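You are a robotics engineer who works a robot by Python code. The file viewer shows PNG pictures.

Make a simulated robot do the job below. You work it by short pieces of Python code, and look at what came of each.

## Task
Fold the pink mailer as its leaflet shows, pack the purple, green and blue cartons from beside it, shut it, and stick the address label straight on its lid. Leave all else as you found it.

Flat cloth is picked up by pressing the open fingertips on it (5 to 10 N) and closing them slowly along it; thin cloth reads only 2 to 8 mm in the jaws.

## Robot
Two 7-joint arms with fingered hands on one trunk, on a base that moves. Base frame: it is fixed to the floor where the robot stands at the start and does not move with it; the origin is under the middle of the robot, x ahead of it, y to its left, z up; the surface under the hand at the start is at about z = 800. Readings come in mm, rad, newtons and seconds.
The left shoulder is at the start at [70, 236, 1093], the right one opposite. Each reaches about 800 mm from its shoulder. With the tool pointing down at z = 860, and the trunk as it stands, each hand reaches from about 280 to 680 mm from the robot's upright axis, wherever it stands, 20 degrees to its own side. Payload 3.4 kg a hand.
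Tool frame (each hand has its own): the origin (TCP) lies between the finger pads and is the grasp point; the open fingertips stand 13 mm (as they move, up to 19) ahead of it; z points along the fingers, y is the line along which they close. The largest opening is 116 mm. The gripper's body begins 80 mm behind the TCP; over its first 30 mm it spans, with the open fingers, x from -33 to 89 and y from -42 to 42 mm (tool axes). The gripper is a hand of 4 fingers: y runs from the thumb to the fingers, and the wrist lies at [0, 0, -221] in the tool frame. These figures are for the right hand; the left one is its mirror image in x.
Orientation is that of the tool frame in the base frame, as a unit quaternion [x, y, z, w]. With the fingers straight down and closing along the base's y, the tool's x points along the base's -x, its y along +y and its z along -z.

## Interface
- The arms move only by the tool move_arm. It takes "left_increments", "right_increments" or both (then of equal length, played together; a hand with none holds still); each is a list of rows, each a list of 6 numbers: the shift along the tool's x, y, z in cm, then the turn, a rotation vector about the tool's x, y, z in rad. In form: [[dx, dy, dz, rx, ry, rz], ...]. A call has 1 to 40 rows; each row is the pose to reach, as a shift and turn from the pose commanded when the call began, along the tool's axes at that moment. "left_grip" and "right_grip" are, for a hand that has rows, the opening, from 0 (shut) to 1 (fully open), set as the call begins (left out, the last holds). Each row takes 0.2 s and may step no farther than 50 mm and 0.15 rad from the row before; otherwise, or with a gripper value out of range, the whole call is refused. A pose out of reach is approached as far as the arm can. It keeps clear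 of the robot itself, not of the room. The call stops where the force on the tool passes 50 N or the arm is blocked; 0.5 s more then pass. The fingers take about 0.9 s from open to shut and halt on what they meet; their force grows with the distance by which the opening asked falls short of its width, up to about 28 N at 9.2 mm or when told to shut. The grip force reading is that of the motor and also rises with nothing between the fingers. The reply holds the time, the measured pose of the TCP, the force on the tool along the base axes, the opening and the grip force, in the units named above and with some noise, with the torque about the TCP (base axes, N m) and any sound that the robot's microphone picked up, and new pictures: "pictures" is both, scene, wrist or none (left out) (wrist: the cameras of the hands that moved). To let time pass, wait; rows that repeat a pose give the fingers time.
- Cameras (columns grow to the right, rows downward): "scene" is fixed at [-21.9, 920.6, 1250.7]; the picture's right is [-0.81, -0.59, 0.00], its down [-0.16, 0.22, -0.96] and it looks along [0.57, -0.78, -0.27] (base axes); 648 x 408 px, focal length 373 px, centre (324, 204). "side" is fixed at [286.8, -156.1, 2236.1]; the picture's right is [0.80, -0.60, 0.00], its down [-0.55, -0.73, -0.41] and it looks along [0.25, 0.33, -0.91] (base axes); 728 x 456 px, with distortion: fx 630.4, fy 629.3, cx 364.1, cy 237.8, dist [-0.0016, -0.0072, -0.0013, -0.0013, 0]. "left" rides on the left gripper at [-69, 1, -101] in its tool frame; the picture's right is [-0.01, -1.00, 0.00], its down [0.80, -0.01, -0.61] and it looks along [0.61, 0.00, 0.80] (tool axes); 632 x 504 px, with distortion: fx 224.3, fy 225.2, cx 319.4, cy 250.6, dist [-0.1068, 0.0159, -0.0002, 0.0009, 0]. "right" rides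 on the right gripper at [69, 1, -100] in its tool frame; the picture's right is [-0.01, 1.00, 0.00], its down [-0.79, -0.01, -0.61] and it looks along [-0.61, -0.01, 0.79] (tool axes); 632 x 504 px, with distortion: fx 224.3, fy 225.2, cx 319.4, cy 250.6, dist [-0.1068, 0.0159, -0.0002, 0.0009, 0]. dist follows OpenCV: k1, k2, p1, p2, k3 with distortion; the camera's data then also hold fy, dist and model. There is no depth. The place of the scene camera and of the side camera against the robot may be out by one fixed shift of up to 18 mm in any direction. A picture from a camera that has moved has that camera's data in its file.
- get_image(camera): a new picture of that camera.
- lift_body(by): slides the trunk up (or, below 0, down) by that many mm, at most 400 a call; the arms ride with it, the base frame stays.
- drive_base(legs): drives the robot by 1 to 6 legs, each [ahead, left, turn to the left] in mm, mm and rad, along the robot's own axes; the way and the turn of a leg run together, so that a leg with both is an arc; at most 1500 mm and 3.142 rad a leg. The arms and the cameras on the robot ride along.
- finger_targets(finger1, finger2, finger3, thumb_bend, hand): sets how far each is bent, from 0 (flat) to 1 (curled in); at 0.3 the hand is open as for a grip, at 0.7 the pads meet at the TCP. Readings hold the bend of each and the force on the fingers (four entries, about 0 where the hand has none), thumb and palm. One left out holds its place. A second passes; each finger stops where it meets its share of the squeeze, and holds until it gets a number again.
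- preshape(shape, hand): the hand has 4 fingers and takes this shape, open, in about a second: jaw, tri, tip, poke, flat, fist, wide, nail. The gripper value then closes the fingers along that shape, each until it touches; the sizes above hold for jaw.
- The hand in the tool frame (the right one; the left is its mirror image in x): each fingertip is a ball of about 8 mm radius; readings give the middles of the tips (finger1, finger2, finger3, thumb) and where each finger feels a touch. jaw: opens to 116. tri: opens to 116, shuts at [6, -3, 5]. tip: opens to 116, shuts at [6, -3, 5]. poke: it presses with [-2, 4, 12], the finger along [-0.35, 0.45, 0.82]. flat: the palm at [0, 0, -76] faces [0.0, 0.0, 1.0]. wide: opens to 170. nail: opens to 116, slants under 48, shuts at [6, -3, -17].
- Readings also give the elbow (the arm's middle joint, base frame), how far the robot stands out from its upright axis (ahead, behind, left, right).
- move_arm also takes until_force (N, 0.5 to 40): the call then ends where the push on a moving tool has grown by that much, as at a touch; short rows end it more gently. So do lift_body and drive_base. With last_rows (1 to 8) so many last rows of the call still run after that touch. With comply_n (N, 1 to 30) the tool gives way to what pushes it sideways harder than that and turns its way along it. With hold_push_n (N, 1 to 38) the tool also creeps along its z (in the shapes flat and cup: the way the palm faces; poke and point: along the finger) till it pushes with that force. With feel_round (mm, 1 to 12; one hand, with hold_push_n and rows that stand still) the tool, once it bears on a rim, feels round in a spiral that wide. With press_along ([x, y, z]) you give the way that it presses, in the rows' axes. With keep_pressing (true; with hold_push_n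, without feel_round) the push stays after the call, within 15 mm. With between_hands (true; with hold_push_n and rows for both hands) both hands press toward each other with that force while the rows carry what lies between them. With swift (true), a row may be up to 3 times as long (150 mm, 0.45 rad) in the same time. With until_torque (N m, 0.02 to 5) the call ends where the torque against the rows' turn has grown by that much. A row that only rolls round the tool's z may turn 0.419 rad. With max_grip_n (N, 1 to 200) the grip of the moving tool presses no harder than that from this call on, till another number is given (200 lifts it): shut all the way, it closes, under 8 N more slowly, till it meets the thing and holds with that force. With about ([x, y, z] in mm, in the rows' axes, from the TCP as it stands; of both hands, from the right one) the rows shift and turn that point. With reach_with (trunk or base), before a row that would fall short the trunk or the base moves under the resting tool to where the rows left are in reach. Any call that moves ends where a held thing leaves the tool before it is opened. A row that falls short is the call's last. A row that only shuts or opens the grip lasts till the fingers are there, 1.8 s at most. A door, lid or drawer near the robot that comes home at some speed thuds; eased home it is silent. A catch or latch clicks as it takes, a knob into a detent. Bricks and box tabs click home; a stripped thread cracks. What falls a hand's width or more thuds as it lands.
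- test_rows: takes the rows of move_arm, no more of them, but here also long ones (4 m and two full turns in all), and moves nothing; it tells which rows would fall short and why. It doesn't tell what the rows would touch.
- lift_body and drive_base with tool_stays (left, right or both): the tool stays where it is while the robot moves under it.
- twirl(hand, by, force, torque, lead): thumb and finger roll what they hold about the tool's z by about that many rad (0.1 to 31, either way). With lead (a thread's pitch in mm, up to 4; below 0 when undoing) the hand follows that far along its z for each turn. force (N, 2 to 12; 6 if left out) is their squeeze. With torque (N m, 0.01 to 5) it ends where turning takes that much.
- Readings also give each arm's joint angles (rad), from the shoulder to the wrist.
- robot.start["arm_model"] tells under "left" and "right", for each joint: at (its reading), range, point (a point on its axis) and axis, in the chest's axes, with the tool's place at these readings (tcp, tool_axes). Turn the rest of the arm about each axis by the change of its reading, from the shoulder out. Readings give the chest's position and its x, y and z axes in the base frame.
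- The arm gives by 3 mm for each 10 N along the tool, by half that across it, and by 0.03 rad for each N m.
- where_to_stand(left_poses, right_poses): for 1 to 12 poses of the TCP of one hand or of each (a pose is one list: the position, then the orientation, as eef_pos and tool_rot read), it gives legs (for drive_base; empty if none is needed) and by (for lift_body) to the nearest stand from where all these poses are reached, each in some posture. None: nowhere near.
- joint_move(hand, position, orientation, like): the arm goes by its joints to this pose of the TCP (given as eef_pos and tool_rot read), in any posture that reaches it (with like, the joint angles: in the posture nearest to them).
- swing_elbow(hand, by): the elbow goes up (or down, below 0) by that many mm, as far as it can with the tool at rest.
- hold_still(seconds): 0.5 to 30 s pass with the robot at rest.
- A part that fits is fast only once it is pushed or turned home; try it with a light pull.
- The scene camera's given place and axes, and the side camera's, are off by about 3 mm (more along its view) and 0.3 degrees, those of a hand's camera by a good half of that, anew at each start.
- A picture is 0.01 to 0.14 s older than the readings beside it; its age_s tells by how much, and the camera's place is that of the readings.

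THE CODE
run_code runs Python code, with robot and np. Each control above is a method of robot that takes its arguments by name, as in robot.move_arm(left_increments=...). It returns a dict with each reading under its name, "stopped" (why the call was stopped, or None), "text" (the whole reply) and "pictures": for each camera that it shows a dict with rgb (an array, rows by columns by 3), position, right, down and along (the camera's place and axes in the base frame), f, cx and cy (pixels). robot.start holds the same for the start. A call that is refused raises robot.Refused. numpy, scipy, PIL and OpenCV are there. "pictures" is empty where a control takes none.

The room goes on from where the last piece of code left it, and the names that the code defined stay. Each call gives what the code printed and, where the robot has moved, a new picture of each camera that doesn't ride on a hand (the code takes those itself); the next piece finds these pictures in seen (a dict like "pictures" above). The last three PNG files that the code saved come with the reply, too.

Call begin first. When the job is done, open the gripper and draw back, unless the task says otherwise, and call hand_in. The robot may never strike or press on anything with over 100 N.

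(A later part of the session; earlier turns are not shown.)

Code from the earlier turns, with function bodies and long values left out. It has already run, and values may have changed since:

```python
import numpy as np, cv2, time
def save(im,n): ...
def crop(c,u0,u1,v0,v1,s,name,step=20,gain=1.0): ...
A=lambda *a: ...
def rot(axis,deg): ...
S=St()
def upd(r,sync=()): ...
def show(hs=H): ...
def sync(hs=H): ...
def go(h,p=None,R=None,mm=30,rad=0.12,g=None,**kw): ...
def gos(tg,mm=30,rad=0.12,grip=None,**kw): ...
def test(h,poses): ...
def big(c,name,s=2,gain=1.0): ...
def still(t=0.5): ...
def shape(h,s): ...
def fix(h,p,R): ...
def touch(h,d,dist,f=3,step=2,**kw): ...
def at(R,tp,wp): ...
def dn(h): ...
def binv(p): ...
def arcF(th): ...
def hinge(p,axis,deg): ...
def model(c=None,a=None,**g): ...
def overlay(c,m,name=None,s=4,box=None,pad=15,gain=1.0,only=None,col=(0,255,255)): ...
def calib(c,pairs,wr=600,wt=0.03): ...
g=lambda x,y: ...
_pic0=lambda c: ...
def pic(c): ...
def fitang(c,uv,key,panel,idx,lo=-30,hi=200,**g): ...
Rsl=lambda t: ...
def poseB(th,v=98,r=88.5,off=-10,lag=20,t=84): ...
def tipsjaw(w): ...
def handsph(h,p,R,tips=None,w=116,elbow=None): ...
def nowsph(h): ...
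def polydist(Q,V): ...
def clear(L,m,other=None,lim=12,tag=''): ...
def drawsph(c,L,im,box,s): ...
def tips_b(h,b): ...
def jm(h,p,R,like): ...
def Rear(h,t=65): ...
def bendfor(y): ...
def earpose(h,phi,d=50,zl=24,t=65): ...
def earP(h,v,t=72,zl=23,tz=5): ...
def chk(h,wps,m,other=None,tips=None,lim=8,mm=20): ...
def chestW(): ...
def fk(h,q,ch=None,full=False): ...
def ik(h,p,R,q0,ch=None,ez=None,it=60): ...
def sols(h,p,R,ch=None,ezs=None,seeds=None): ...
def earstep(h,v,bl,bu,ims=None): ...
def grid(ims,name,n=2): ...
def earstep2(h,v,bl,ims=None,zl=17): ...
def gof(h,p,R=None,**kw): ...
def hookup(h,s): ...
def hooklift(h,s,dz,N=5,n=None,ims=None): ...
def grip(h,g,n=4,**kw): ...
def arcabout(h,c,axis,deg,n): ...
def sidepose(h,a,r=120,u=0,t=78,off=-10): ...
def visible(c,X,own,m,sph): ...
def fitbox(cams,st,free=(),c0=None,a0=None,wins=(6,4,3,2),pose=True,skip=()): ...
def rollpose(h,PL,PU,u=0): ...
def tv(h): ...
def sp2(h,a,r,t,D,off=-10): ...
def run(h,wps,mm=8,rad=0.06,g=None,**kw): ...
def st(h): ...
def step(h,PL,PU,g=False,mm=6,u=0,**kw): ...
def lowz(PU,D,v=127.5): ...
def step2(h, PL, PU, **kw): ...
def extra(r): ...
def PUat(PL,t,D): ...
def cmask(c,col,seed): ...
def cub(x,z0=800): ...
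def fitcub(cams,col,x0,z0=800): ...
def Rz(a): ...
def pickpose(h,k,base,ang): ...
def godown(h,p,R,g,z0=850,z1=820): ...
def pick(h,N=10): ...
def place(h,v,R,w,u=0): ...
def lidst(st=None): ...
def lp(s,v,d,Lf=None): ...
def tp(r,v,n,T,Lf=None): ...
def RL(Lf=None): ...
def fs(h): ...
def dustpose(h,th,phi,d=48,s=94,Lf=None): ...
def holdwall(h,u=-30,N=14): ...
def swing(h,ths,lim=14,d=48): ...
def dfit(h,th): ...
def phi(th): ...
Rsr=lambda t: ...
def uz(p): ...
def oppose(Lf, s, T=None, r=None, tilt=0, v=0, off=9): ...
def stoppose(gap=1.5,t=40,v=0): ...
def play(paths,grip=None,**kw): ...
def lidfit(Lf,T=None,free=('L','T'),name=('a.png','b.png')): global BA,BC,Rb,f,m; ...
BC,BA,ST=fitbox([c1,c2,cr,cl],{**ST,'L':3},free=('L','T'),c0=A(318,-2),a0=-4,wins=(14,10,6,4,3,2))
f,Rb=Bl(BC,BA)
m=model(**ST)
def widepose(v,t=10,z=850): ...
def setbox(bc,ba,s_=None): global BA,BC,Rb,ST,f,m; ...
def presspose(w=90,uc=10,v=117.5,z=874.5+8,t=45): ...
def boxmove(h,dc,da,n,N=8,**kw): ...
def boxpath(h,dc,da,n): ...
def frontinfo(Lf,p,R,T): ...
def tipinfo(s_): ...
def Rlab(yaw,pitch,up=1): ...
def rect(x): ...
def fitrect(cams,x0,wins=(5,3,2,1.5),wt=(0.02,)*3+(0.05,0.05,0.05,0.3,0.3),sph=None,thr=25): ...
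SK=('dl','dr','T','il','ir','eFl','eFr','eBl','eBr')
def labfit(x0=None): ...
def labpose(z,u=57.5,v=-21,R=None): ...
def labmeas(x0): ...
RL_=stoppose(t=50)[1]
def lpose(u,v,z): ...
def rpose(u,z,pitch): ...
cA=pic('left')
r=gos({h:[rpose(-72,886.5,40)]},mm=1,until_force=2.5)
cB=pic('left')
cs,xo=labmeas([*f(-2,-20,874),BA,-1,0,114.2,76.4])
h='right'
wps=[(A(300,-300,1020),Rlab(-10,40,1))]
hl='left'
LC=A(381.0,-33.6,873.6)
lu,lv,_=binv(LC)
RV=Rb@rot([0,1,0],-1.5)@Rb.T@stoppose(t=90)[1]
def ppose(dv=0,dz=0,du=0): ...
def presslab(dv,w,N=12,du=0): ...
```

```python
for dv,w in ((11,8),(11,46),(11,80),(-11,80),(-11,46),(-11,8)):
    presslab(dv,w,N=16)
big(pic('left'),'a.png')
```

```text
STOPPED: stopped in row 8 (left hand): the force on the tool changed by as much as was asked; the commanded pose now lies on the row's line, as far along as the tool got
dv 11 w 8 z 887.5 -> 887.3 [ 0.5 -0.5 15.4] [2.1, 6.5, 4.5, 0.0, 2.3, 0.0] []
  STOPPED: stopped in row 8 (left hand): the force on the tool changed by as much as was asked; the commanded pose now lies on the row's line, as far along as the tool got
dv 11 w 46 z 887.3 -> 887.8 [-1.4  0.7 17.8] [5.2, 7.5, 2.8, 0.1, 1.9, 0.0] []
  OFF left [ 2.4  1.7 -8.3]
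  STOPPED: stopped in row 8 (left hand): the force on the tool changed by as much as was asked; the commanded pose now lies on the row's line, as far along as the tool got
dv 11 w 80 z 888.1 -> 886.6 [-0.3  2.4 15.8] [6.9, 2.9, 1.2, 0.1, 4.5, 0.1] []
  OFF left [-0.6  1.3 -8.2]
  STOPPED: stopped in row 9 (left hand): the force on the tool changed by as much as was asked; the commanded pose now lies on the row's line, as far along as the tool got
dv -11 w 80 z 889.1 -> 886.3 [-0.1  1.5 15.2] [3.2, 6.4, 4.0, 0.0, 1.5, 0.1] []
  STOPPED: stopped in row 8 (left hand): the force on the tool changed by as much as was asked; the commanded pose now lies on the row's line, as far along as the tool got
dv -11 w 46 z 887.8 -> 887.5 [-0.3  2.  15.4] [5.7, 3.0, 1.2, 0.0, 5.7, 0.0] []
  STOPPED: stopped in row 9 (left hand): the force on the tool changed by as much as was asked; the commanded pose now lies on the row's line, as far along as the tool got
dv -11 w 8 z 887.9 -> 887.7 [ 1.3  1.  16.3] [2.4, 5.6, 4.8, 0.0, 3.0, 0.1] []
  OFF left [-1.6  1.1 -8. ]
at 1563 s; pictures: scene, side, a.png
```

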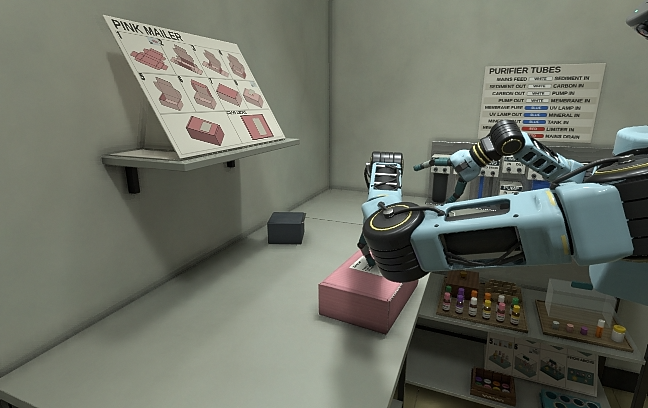

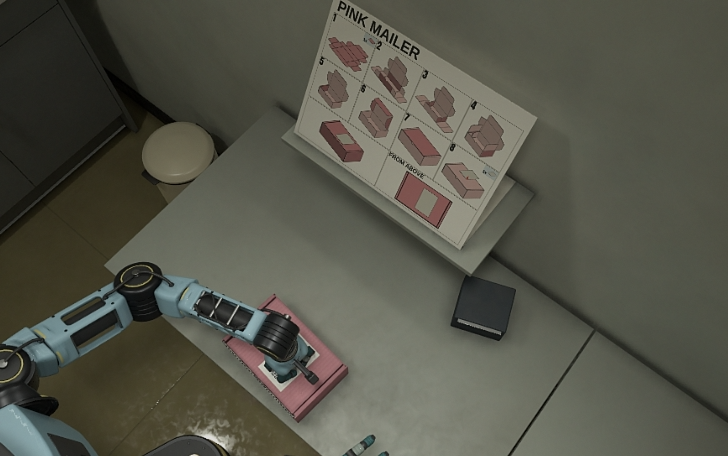

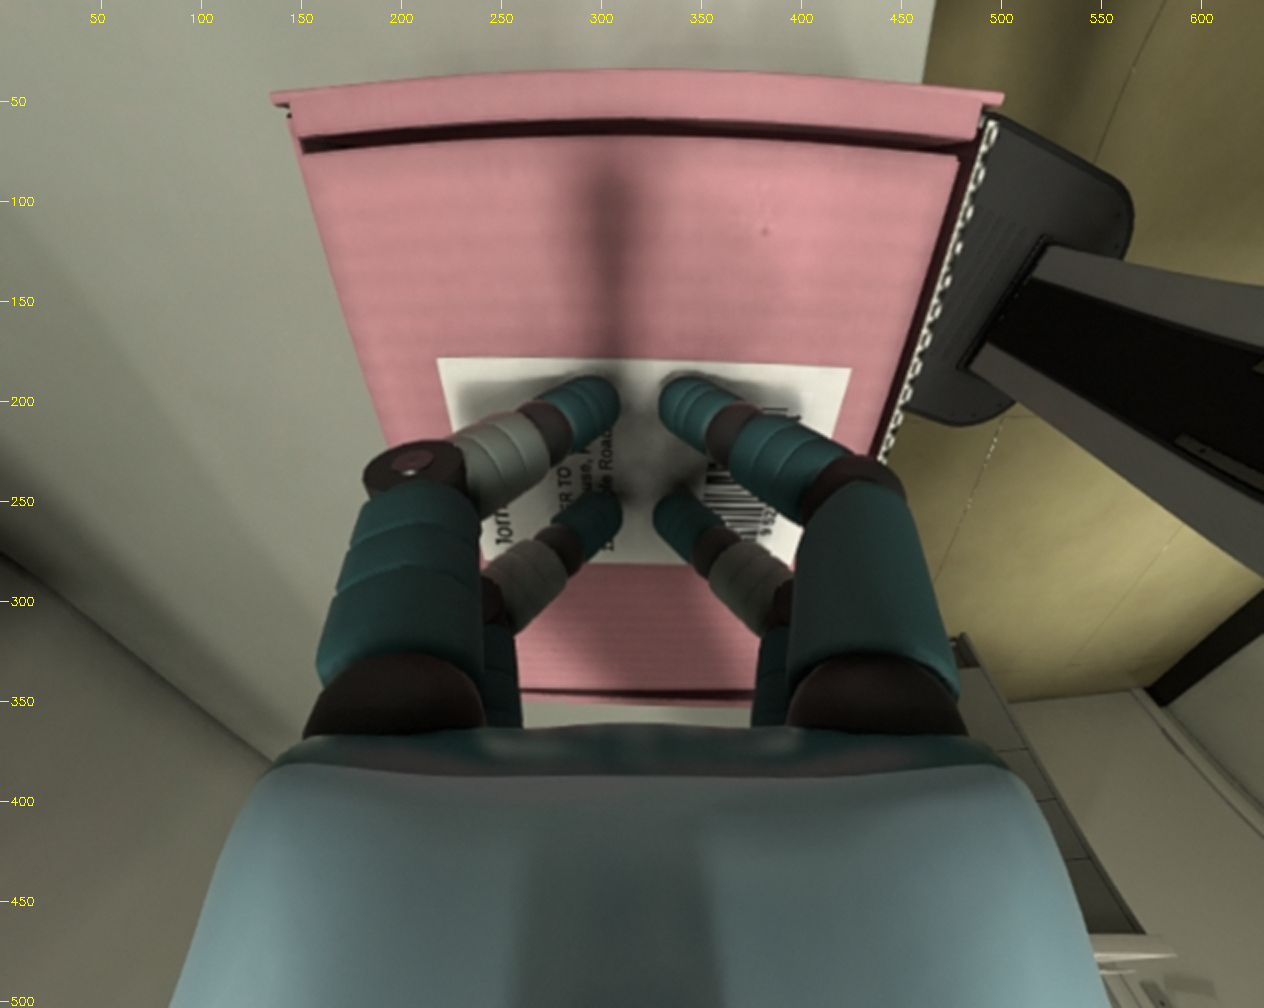

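```python
hl='left'
gos({hl:[ppose(0,12)]*3},mm=8,grip={hl:82/116}); fix(hl,*ppose(0,8,-2))
def labrel(c):
    # label corners against the lid's back and right edges, in one hand picture
    bc,ba,_=fitbox([c],ST,wins=(4,3,2),skip=SK); xl=fitrect([c],[*LC,BA-0.8,-1.5,0,114.2,76.3],wins=(6,4,2,1.5),wt=(0.02,0.02,0.5,0.05,2,2,2,2),thr=15)
    print('   rel',((xl[:3]-A(bc[0],bc[1],0))@rot([0,0,1],ba)).round(1),round(xl[3]-ba,2))
cA=pic('left'); cA['sph']=nowsph('left'); labrel(cA)
touch(hl,A(0,0,-1),12,f=1,step=1)
r=play({hl:[(S.cp[hl],S.cR[hl])]*6},hold_push_n=1.2,press_along=dn(hl)); st(hl); print(S.r.get('left_touch'))
d=Rb@A(1,0,0); r=play({hl:[(S.cp[hl]+d*0.75*i,S.cR[hl]) for i in range(1,9)]},hold_push_n=1.2,press_along=dn(hl)); st(hl)
sync(hl); go(hl,S.cp[hl]+A(0,0,8),mm=3); go(hl,*ppose(0,8,-2),mm=3); fix(hl,*ppose(0,8,-2))
cB=pic('left'); cB['sph']=nowsph('left'); labrel(cB)
save(np.hstack([crop(c_,120,520,0,380,2,None) for c_ in (cA,cB)]),'a.png')
```

```text
fit [386.2  -13.95  -5.41] {} n [181] med 0.64
rect [381.4 -32.3 872.8  -6.2  -1.6  -0.  114.2  76.2] n [33] med 0.08
   rel [ -3.  -18.7 872.8] -0.81
  STOPPED: stopped in row 10 (left hand): the force on the tool changed by as much as was asked; the commanded pose now lies on the row's line, as far along as the tool got
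left F [-0.4  0.5  1.4] err [0. 0. 0.] w 82.2 ff [1.6, 0.0, 0.0, 0.0, 0.1, 0.0] tips [[44.8, -38.7, 81.5], [44.5, -1.4, 81.6], [-53.4, 0.2, 78.4], [-53.1, -38.2, 78.3]]
[[-21.0, 53.9, 11.2], None, None, None]
left F [-0.6 -0.  -0.8] err [0. 0. 0.] w 82.0 ff [0.1, 0.0, 0.0, 0.0, 0.1, 0.0] tips [[51.6, -39.3, 82.5], [50.0, -1.8, 82.4], [-47.9, -0.5, 79.2], [-47.5, -38.9, 79.1]]
fit [387.11 -14.42  -5.58] {} n [142] med 0.54
rect [382.2 -32.6 873.4  -6.5  -1.6  -0.  114.2  76.3] n [33] med 0.05
   rel [ -3.2 -18.6 873.4] -0.89
at 1573 s; pictures: scene, side, a.png
```

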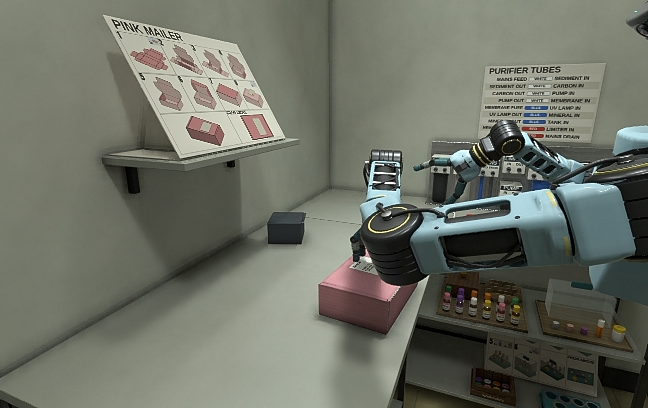

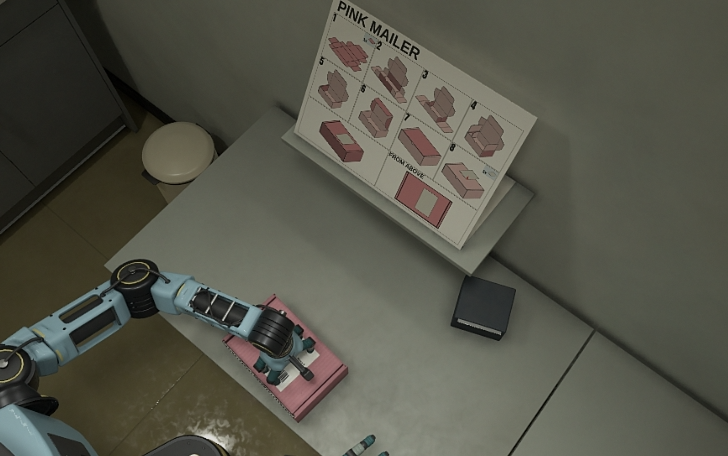

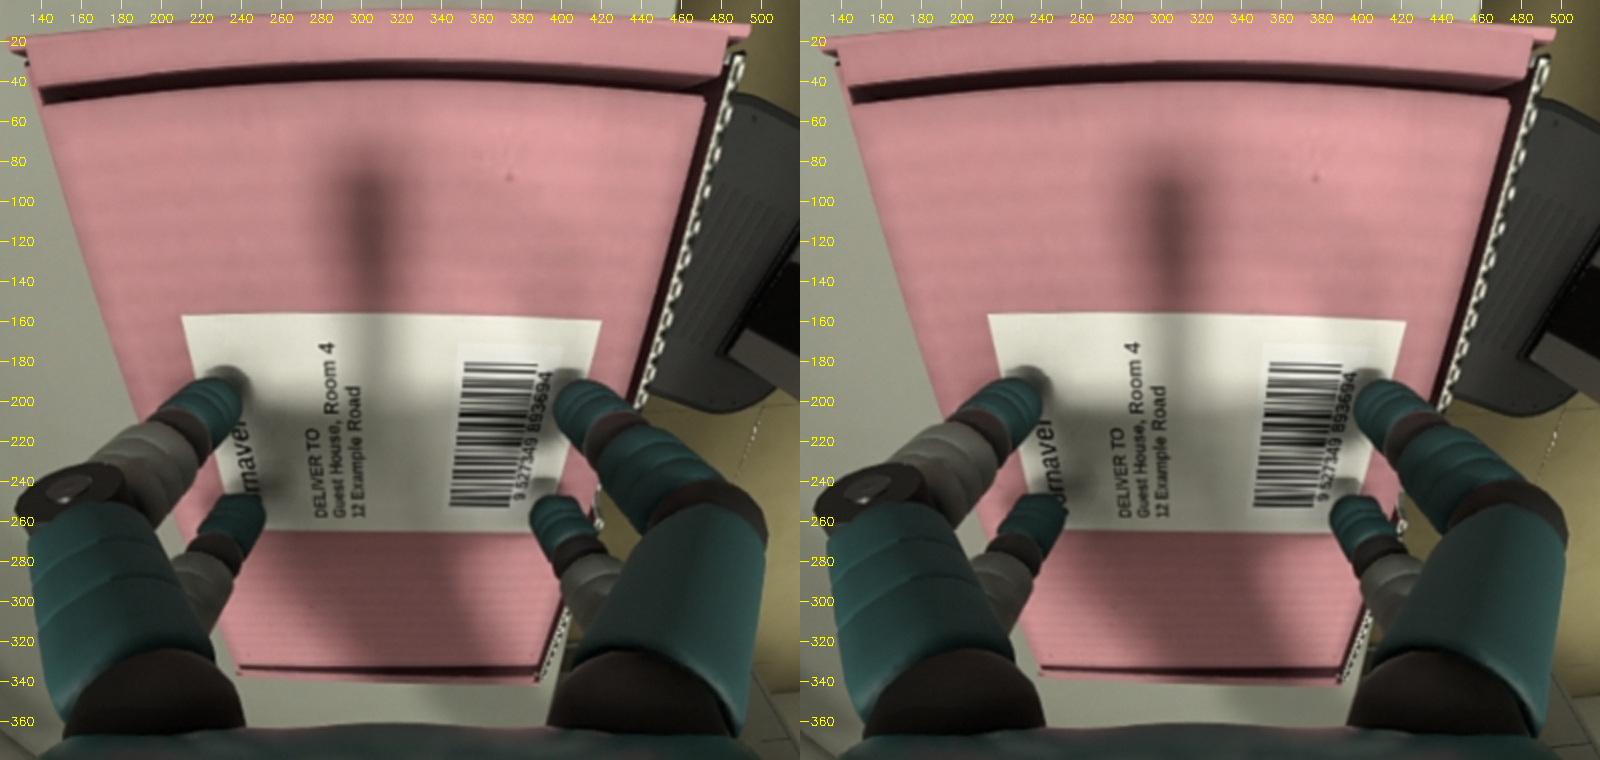

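```python
hl='left'
RT=Rb@rot([0,1,0],16)@Rb.T@stoppose(t=90)[1]; print(RT.round(2))
def tpose(z,u=-37.5): return at(RT,(0,-66,5),f(u,lv,z)),RT
run(hl,[ppose(0,60)],mm=12); grip(hl,1,3)
wps=[tpose(945),tpose(890)]
chk(hl,wps+[tpose(881.5)],{k:m[k] for k in ('L','B','F','pl','pr')},tips=[(-a,b,c) for a,b,c in tipsjaw(116)],lim=15); test(hl,wps)
r=gos({hl:wps},mm=8,rad=0.06,until_force=2); fix(hl,*wps[-1]); st(hl)
touch(hl,A(0,0,-1),13,f=2,step=1)
r=play({hl:[(S.cp[hl],S.cR[hl])]*6},hold_push_n=4,press_along=dn(hl)); st(hl); print(S.r.get('left_touch'),S.r['left_fingertips'])
cA=pic('left'); big(cA,'a.png')
```

```text
[[ 0.1   0.96 -0.27]
 [ 1.   -0.1   0.03]
 [-0.   -0.28 -0.96]]
chk n=7: tip2/L:-3@6 tip3/L:-3@6 mid2/L:3@6 mid3/L:3@6 tip0/B:3@4 tip1/B:3@4 tip0/L:3@4 tip1/L:3@4 mid1/B:4@5 mid0/B:4@5
every row is in reach
left fingertips at the last pose, as now bent (base frame): [[438.0, 189.0, 854.0], [434.0, 227.0, 855.0], [308.0, 210.0, 890.0], [313.0, 172.0, 890.0]]
left F [-0.3  0.1 -0.1] err [-0.5  1.6 -0.1] w 115.5 ff [0.0, 0.1, 0.0, 0.1, 0.0, 0.0] tips [[87.8, -37.5, 52.3], [89.0, 1.7, 53.5], [-37.7, -0.0, 89.2], [-37.9, -37.8, 89.2]]
  STOPPED: stopped in row 13 (left hand): the force on the tool changed by as much as was asked; the commanded pose now lies on the row's line, as far along as the tool got
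left F [0. 0. 3.] err [0. 0. 0.] w 114.9 ff [0.0, 0.1, 1.4, 0.0, 1.7, 0.0] tips [[87.5, -38.2, 39.3], [88.7, 1.0, 40.6], [-39.1, -0.3, 78.0], [-38.6, -38.3, 77.3]]
[None, None, [19.5, -64.9, 10.3], [-18.9, -65.2, 9.7]] [[-19.3, 65.0, 5.3], [19.9, 65.9, 3.9], [19.0, -67.3, 4.0], [-19.0, -66.7, 4.4]]
at 1586 s; pictures: scene, side, a.png
```

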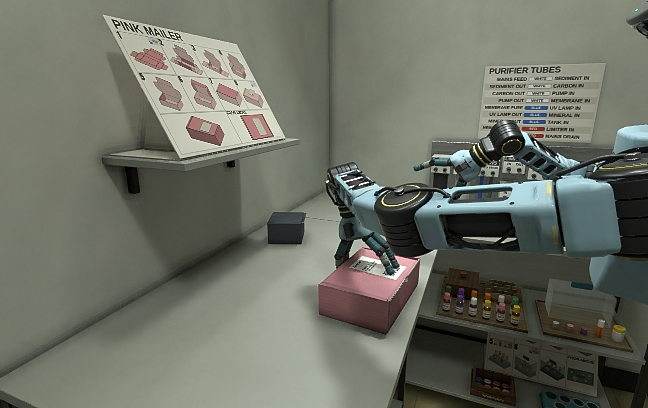

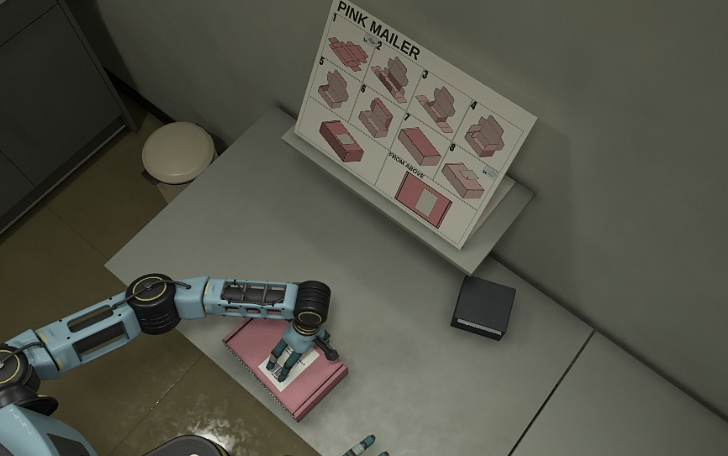

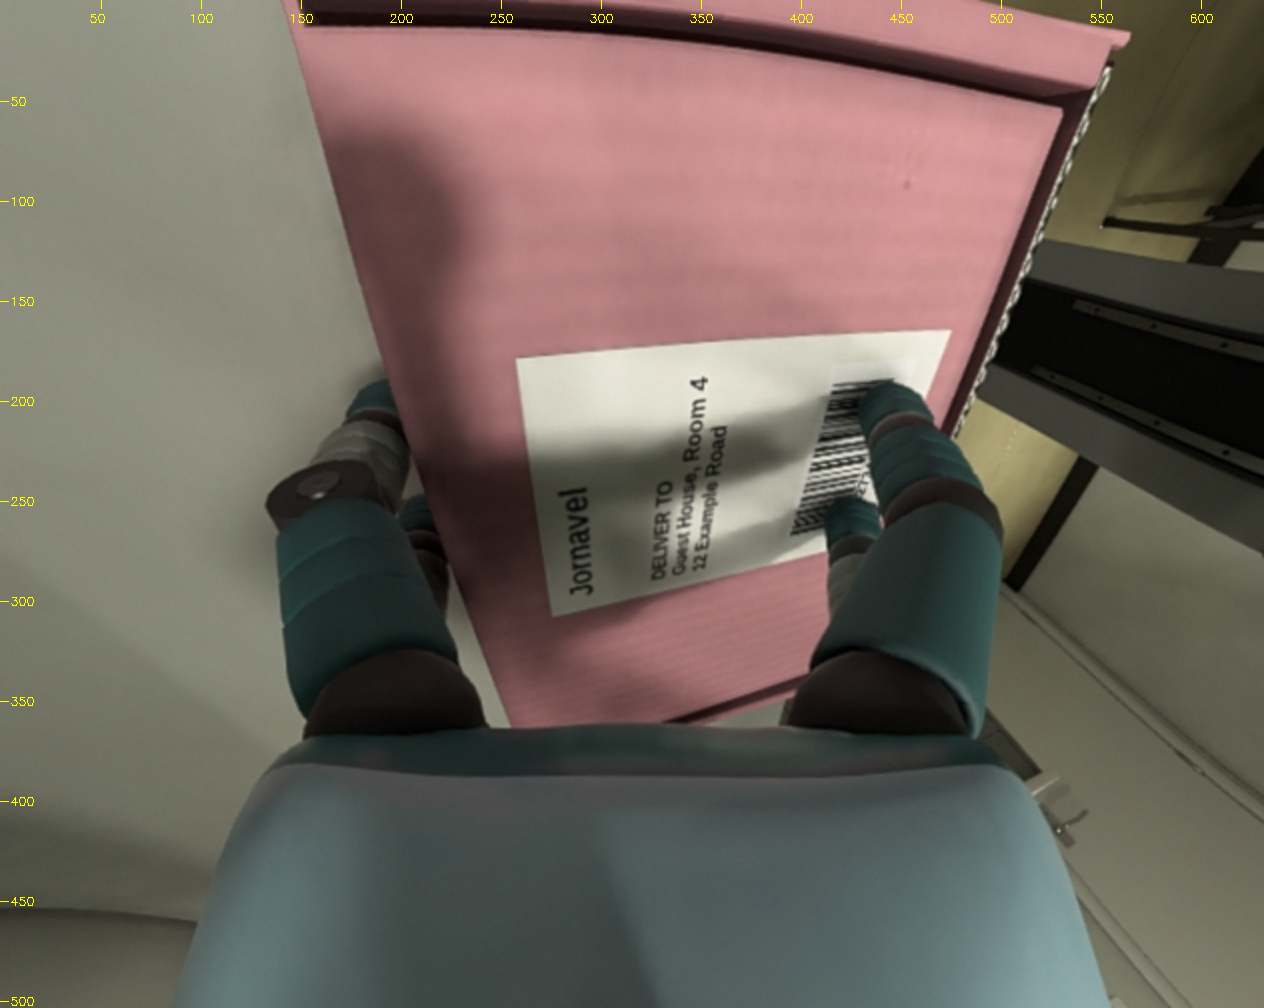

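```python
hl='left'
for w in (112,108):
    grip(hl,w/116,3); st(hl); print(S.r.get('left_touch'))
cB=pic('left')
sync(hl); run(hl,[(S.cp[hl]+A(0,0,2),S.cR[hl])],mm=2); grip(hl,1,3); st(hl)
run(hl,[(S.cp[hl]+Rb@A(3,0,70),S.cR[hl])],mm=8)
run(hl,[ppose(0,50)],mm=12,rad=0.06,g=82/116); go(hl,*ppose(0,9,-2),mm=8,until_force=2); fix(hl,*ppose(0,9,-2))
cC=pic('left'); cC['sph']=nowsph('left'); labrel(cC)
save(np.hstack([crop(c_,120,580,0,380,1.5,None) for c_ in (cA,cB)]),'a.png'); big(cC,'b.png')
```

```text
left F [3.1 0.4 6.9] err [ 1.  -0.3  2.7] w 113.7 ff [3.7, 3.7, 4.4, 0.0, 4.8, 0.0] tips [[84.2, -38.6, 42.0], [82.9, -0.5, 41.3], [-34.1, -0.4, 77.8], [-33.6, -38.4, 77.8]]
[[-19.2, 54.9, 8.1], [18.9, 55.0, 7.8], [19.4, -61.1, 11.1], [-18.1, -61.2, 11.2]]
left F [ 3.1 -0.9  9.7] err [1.1 0.2 4.6] w 109.2 ff [0.3, 0.5, 5.1, 0.0, 4.9, 0.1] tips [[76.3, -38.1, 43.6], [77.4, 0.4, 44.9], [-30.6, -0.2, 78.9], [-29.6, -38.6, 79.0]]
[[-19.0, 46.1, 10.3], [18.9, 47.0, 10.1], [19.1, -56.6, 12.1], [-19.9, -56.9, 12.0]]
left F [-0.3  0.   0.5] err [ 0.5  0.1 -1.6] w 114.8 ff [0.1, 0.0, 0.0, 0.1, 0.0, 0.0] tips [[90.4, -37.4, 43.8], [89.8, 1.0, 43.6], [-35.8, 0.3, 83.6], [-36.7, -38.0, 83.1]]
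fit [379.81 -13.82  -5.68] {} n [134] med 0.37
rect [385.3 -33.2 873.6  -6.8  -1.5   0.  114.2  76.3] n [24] med 0.03
   rel [  7.4 -18.7 873.6] -1.07
at 1597 s; pictures: scene, side, a.png, b.png
```

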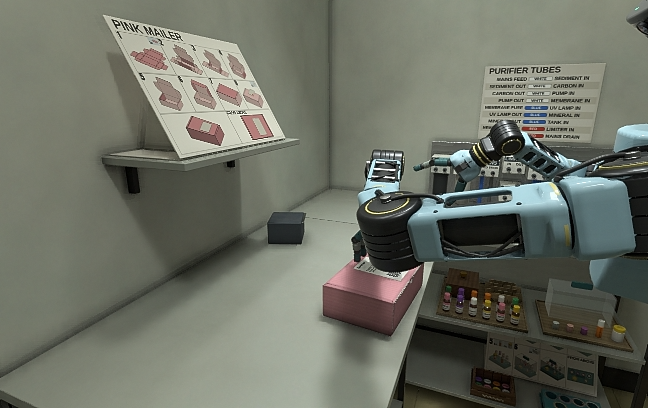

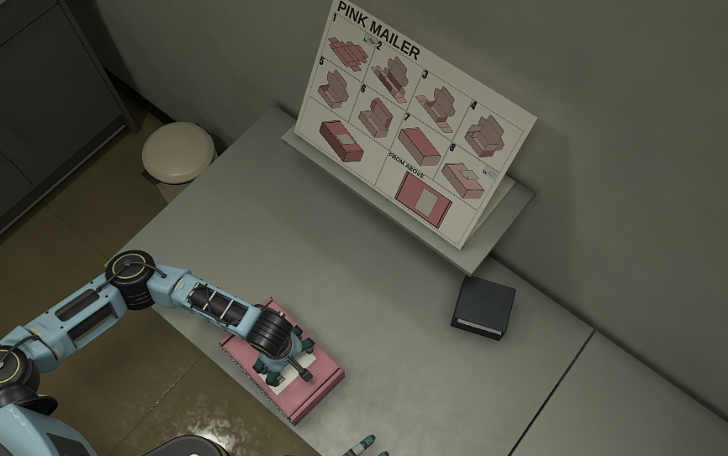

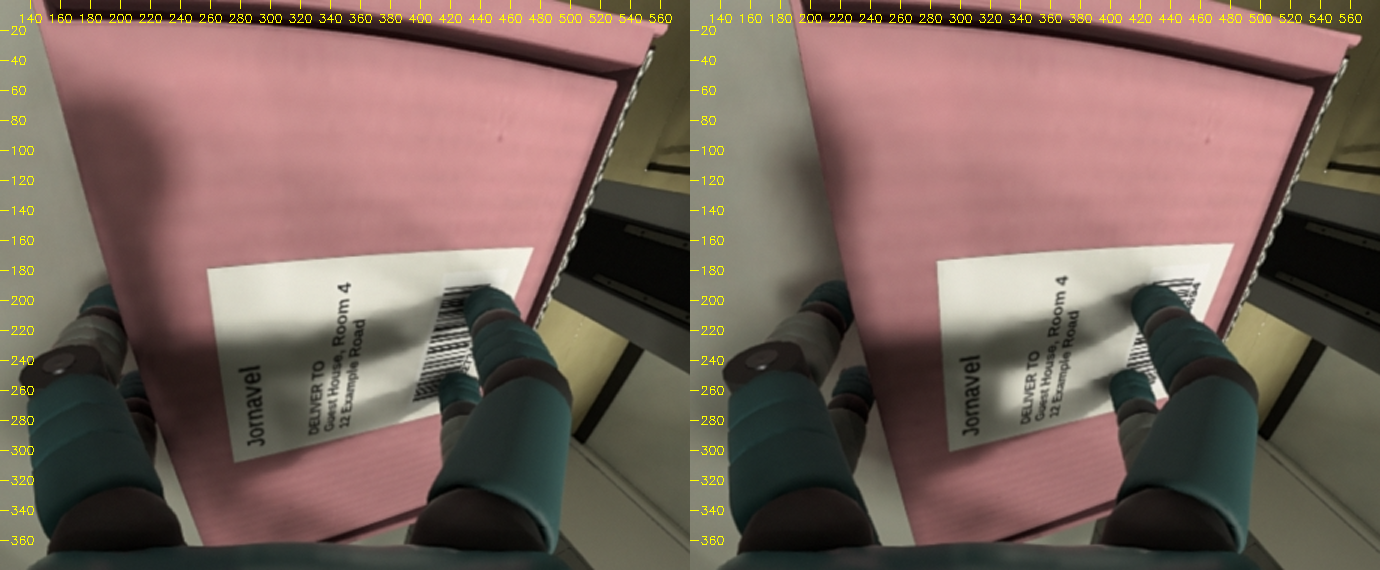

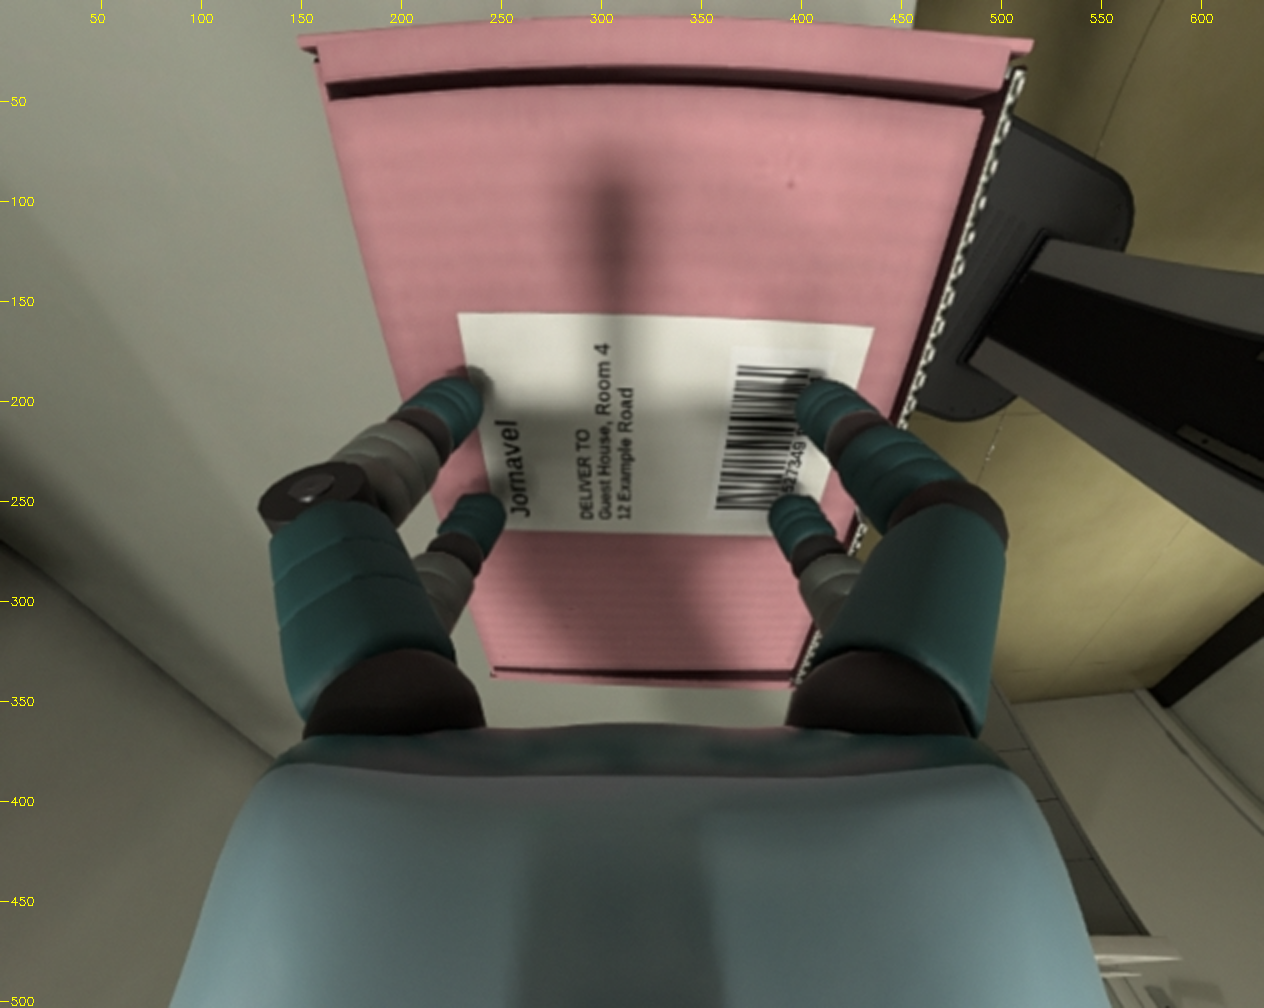

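```python
bc,ba,_=fitbox([cC],ST,c0=A(378,-13.5),a0=-5.7,wins=(4,3,2),skip=SK)
setbox(bc,ba); LC=f(-3,-19,873.4)
labrel(cC)
hl='left'
run(hl,[ppose(0,60)],mm=12); run(hl,[(f(10,45,965),stoppose(t=50)[1])],mm=15,rad=0.08); still(0.5)
cs,xo=labmeas([*f(-3,-20,873.6),BA-0.6,-1.5,0,114.2,76.4]); overlay(cs[3],{'lab':rect(xo[1])},'a.png',2,box=(0,632,0,504))
RP=Rb@rot([0,1,0],-28)@Rb.T@stoppose(t=90)[1]
def qpose(u,z): return at(RP,(0,-66,5),f(u,0,z)),RP
wps=[qpose(-100,930),qpose(-98,845),qpose(-45,845)]
chk(hl,wps[:2]+[qpose(-86.5,845)],{k:m[k] for k in ('L','B','F','pl','pr')},other=nowsph('right'),tips=[(-a,b,c) for a,b,c in tipsjaw(116)],lim=20); test(hl,wps); None
```

```text
fit [375.84 -13.42  -5.69] {} n [173] med 0.51
fit [375.76 -13.41  -5.67] {} n [173] med 0.44
rect [370.7 -31.5 873.4  -6.8  -1.5  -0.  114.2  76.3] n [34] med 0.05
   rel [ -3.3 -18.5 873.4] -1.12
fit [379.44 -13.32  -6.41] {} n [368] med 0.6
rect [372.3 -30.9 873.5  -6.7  -1.8  -0.6 114.1  76.3] n [56] med 0.03
  cam 1 far [ 51.9 -18.6 875.3] near [-62.2 -18.  871.7] yaw -0.31
fit [376.88 -10.52  -6.1 ] {} n [253] med 0.35
rect [371.9 -32.1 874.3  -6.8  -1.7   0.4 114.3  76.4] n [56] med 0.07
  cam 3 far [ 54.5 -22.6 876. ] near [-59.8 -21.3 872.5] yaw -0.65
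chk n=14: tip2/F:1@13 tip3/F:1@13 mid3/F:2@13 mid2/F:2@13 mid2/L:13@13 mid3/L:13@13 tip2/L:18@10 tip3/L:18@10
every row is in reach
left fingertips at the last pose, as now bent (base frame): [[392.0, 203.0, 898.0], [387.0, 241.0, 898.0], [301.0, 229.0, 852.0], [306.0, 191.0, 852.0]]
at 1602 s; pictures: scene, side, a.png
```

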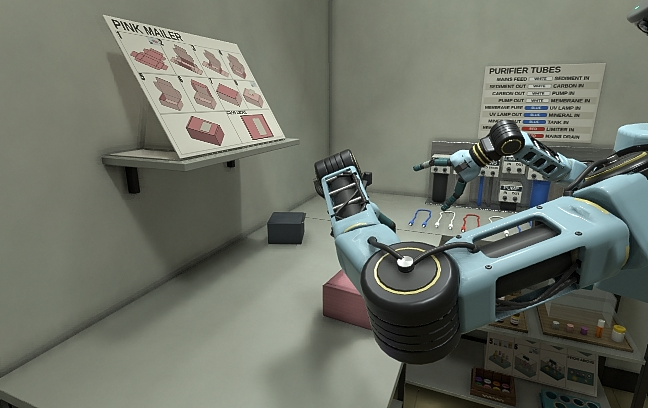

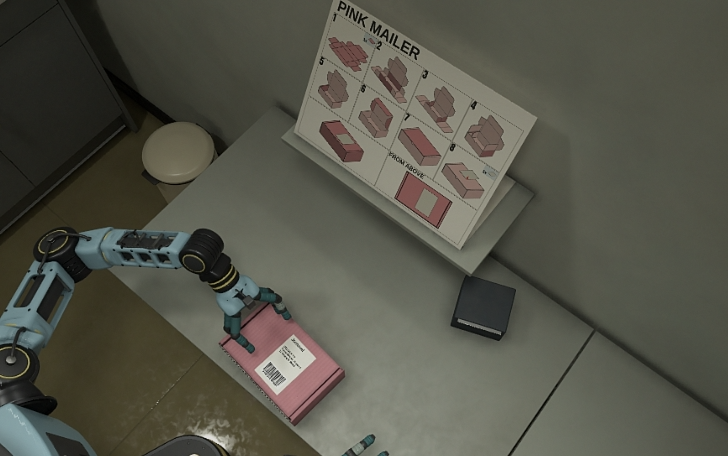

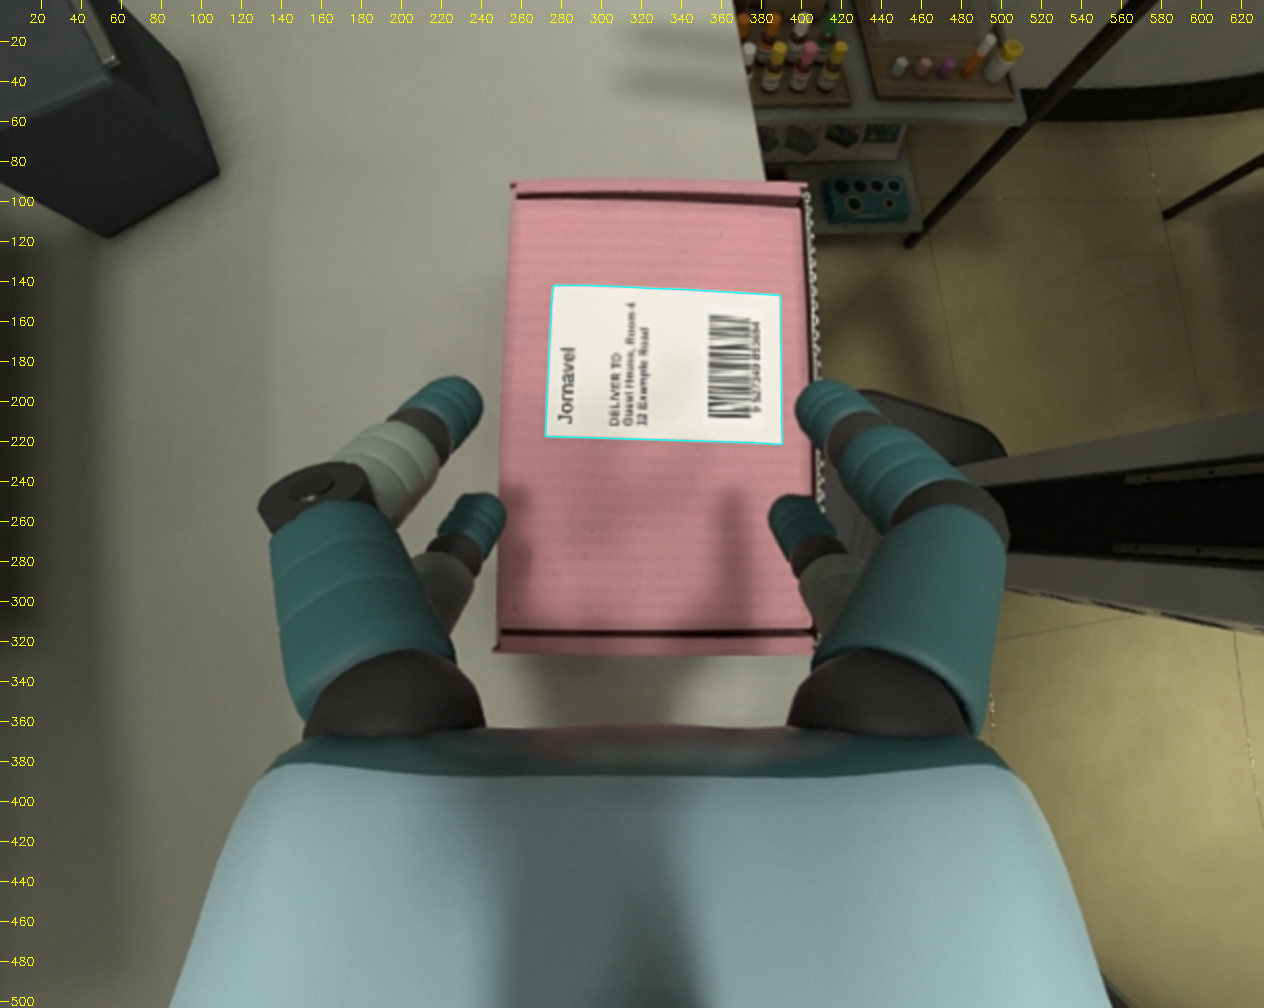

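```python
hl='left'
gos({hl:[qpose(-102,945)]},mm=12,rad=0.08,grip={hl:1})
r=go(hl,*qpose(-101,845),mm=8,until_force=2); st(hl)
if not r.get('stopped'):
    r=go(hl,*qpose(-45,845),mm=3,until_force=5); st(hl)
    sync(hl); run(hl,[(S.cp[hl]+Rb@A(-14,0,0),S.cR[hl]),(S.cp[hl]+Rb@A(-16,0,100),S.cR[hl])],mm=10)
cs=[pic('scene'),pic('side'),pic('left')]
bc,ba,_=fitbox(cs[1:],ST,c0=f(41,0,0)[:2],wins=(10,6,4,3,2),skip=SK); setbox(bc,ba); big(cs[2],'a.png')
```

```text
left F [-0.9 -0.4 -1. ] err [-0.7  0.9  0.5] w 115.5 ff [0.1, 0.0, 0.1, 0.0, 0.1, 0.0] tips [[14.7, -17.6, 106.3], [15.2, 20.6, 106.9], [-101.8, 19.5, 45.8], [-102.5, -18.8, 43.4]]
left F [ 0.3  0.4 -0.4] err [-1.9  0.8 -1.7] w 115.8 ff [0.0, 0.0, 0.3, 0.1, 0.4, 0.0] tips [[69.6, -17.7, 103.9], [70.0, 20.5, 104.6], [-47.0, 19.3, 41.8], [-47.8, -19.0, 41.4]]
fit [415.68 -18.06  -5.71] {} n [338, 381] med 0.47
at 1618 s; pictures: scene, side, a.png
```

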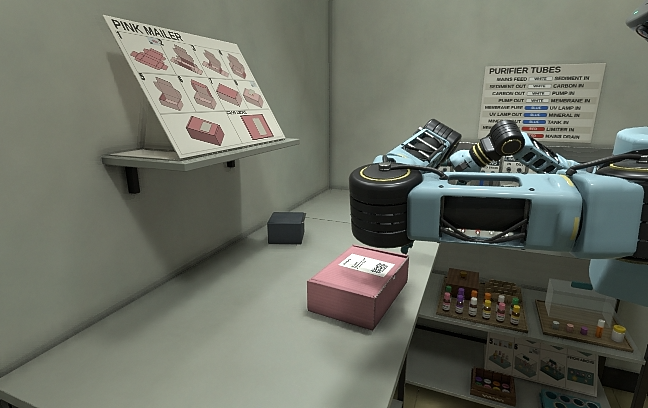

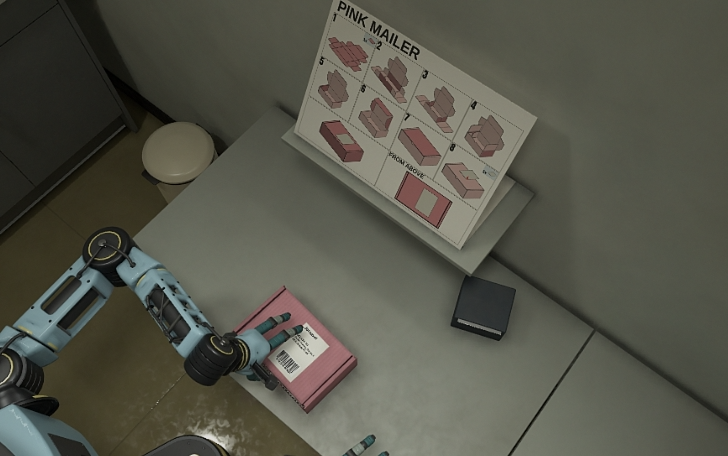

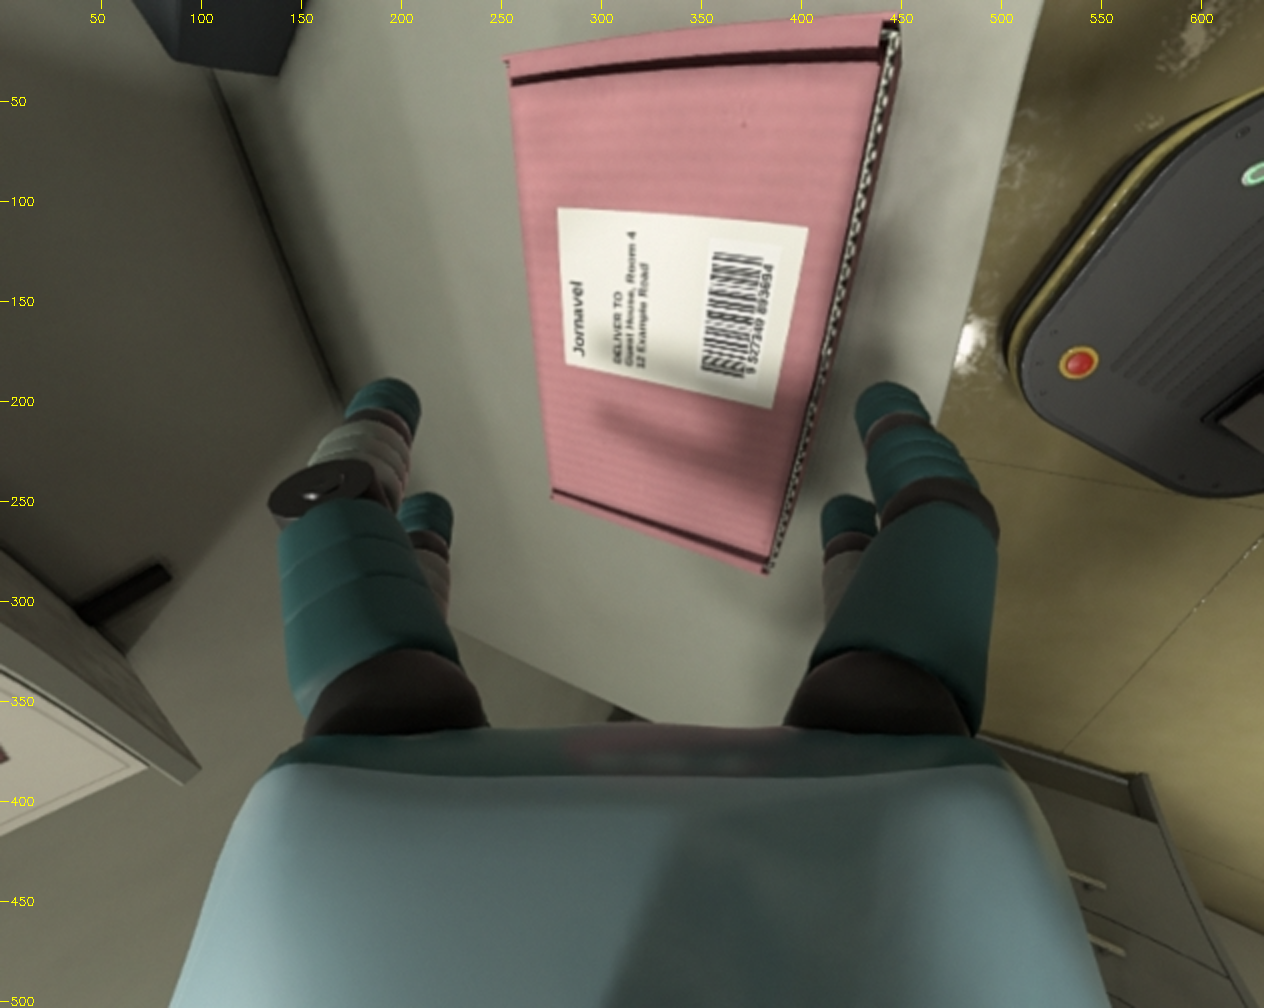

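```python
hl='left'
wps=[(f(0,250,1000),stoppose(t=40)[1])]; test(hl,wps); run(hl,wps,mm=20,rad=0.08); still(1)
cA=pic('left'); sA=pic('scene'); still(20); cB=pic('left'); sB=pic('scene')
print(np.abs(sA['rgb'][240:335,300:415].astype(float)-sB['rgb'][240:335,300:415]).mean())
wps=[(A(330,330,1060),stoppose(t=50)[1])]; test(hl,wps); run(hl,wps,mm=25,rad=0.1)
r=robot.lift_body(by=80); upd(r,sync=('left','right')); show('left'); show('right')
P0=robot.start['pictures']; c1=pic('scene'); c2=pic('side'); print(P0.keys())
save(np.vstack([np.hstack([cv2.resize(P0['scene']['rgb'],(728,456)),cv2.resize(c1['rgb'],(728,456))]),np.hstack([P0['side']['rgb'],c2['rgb']])]),'a.png')
save(np.hstack([crop(c_,200,450,0,200,3,None) for c_ in (cA,cB)]),'b.png'); crop(c1,290,430,225,345,7,'c.png')
```

```text
every row is in reach
left fingertips at the last pose, as now bent (base frame): [[409.0, 459.0, 1014.0], [406.0, 483.0, 985.0], [275.0, 465.0, 984.0], [278.0, 441.0, 1013.0]]
0.8760640732265447
every row is in reach
left fingertips at the last pose, as now bent (base frame): [[279.0, 528.0, 1070.0], [275.0, 557.0, 1046.0], [144.0, 539.0, 1045.0], [148.0, 510.0, 1070.0]]
left p [ 331.6  331.3 1140.8] err [0. 0. 0.] z [-0.07 -0.64 -0.77] y [ 0.99 -0.1  -0.  ] F [-1.   0.7 -0.3] w 115.8 ff [0.0, 0.0, 0.1, 0.0, 0.0, 0.0]
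    q [ 1.23  1.94 -1.04  1.84  2.42 -1.56  0.26] elb [  47.  537. 1260.] bend [0.3, 0.3, 0.3, 0.3] t 1646.3
right p [ 298.3 -296.1 1098.8] err [0. 0. 0.] z [ 0.75 -0.14 -0.65] y [ 0.64 -0.12  0.76] F [-0.6  0.4 -0.6] w 114.8 ff [0.1, 0.1, 0.0, 0.1, 0.1, 0.0]
    q [ 0.8   0.95 -0.64  2.27  0.74 -1.43  0.78] elb [ -98. -426. 1112.] bend [0.29, 0.3, 0.3, 0.31] t 1646.3
dict_keys(['scene', 'right', 'left', 'side'])
at 1646 s; pictures: scene, side, a.png, b.png, c.png
```

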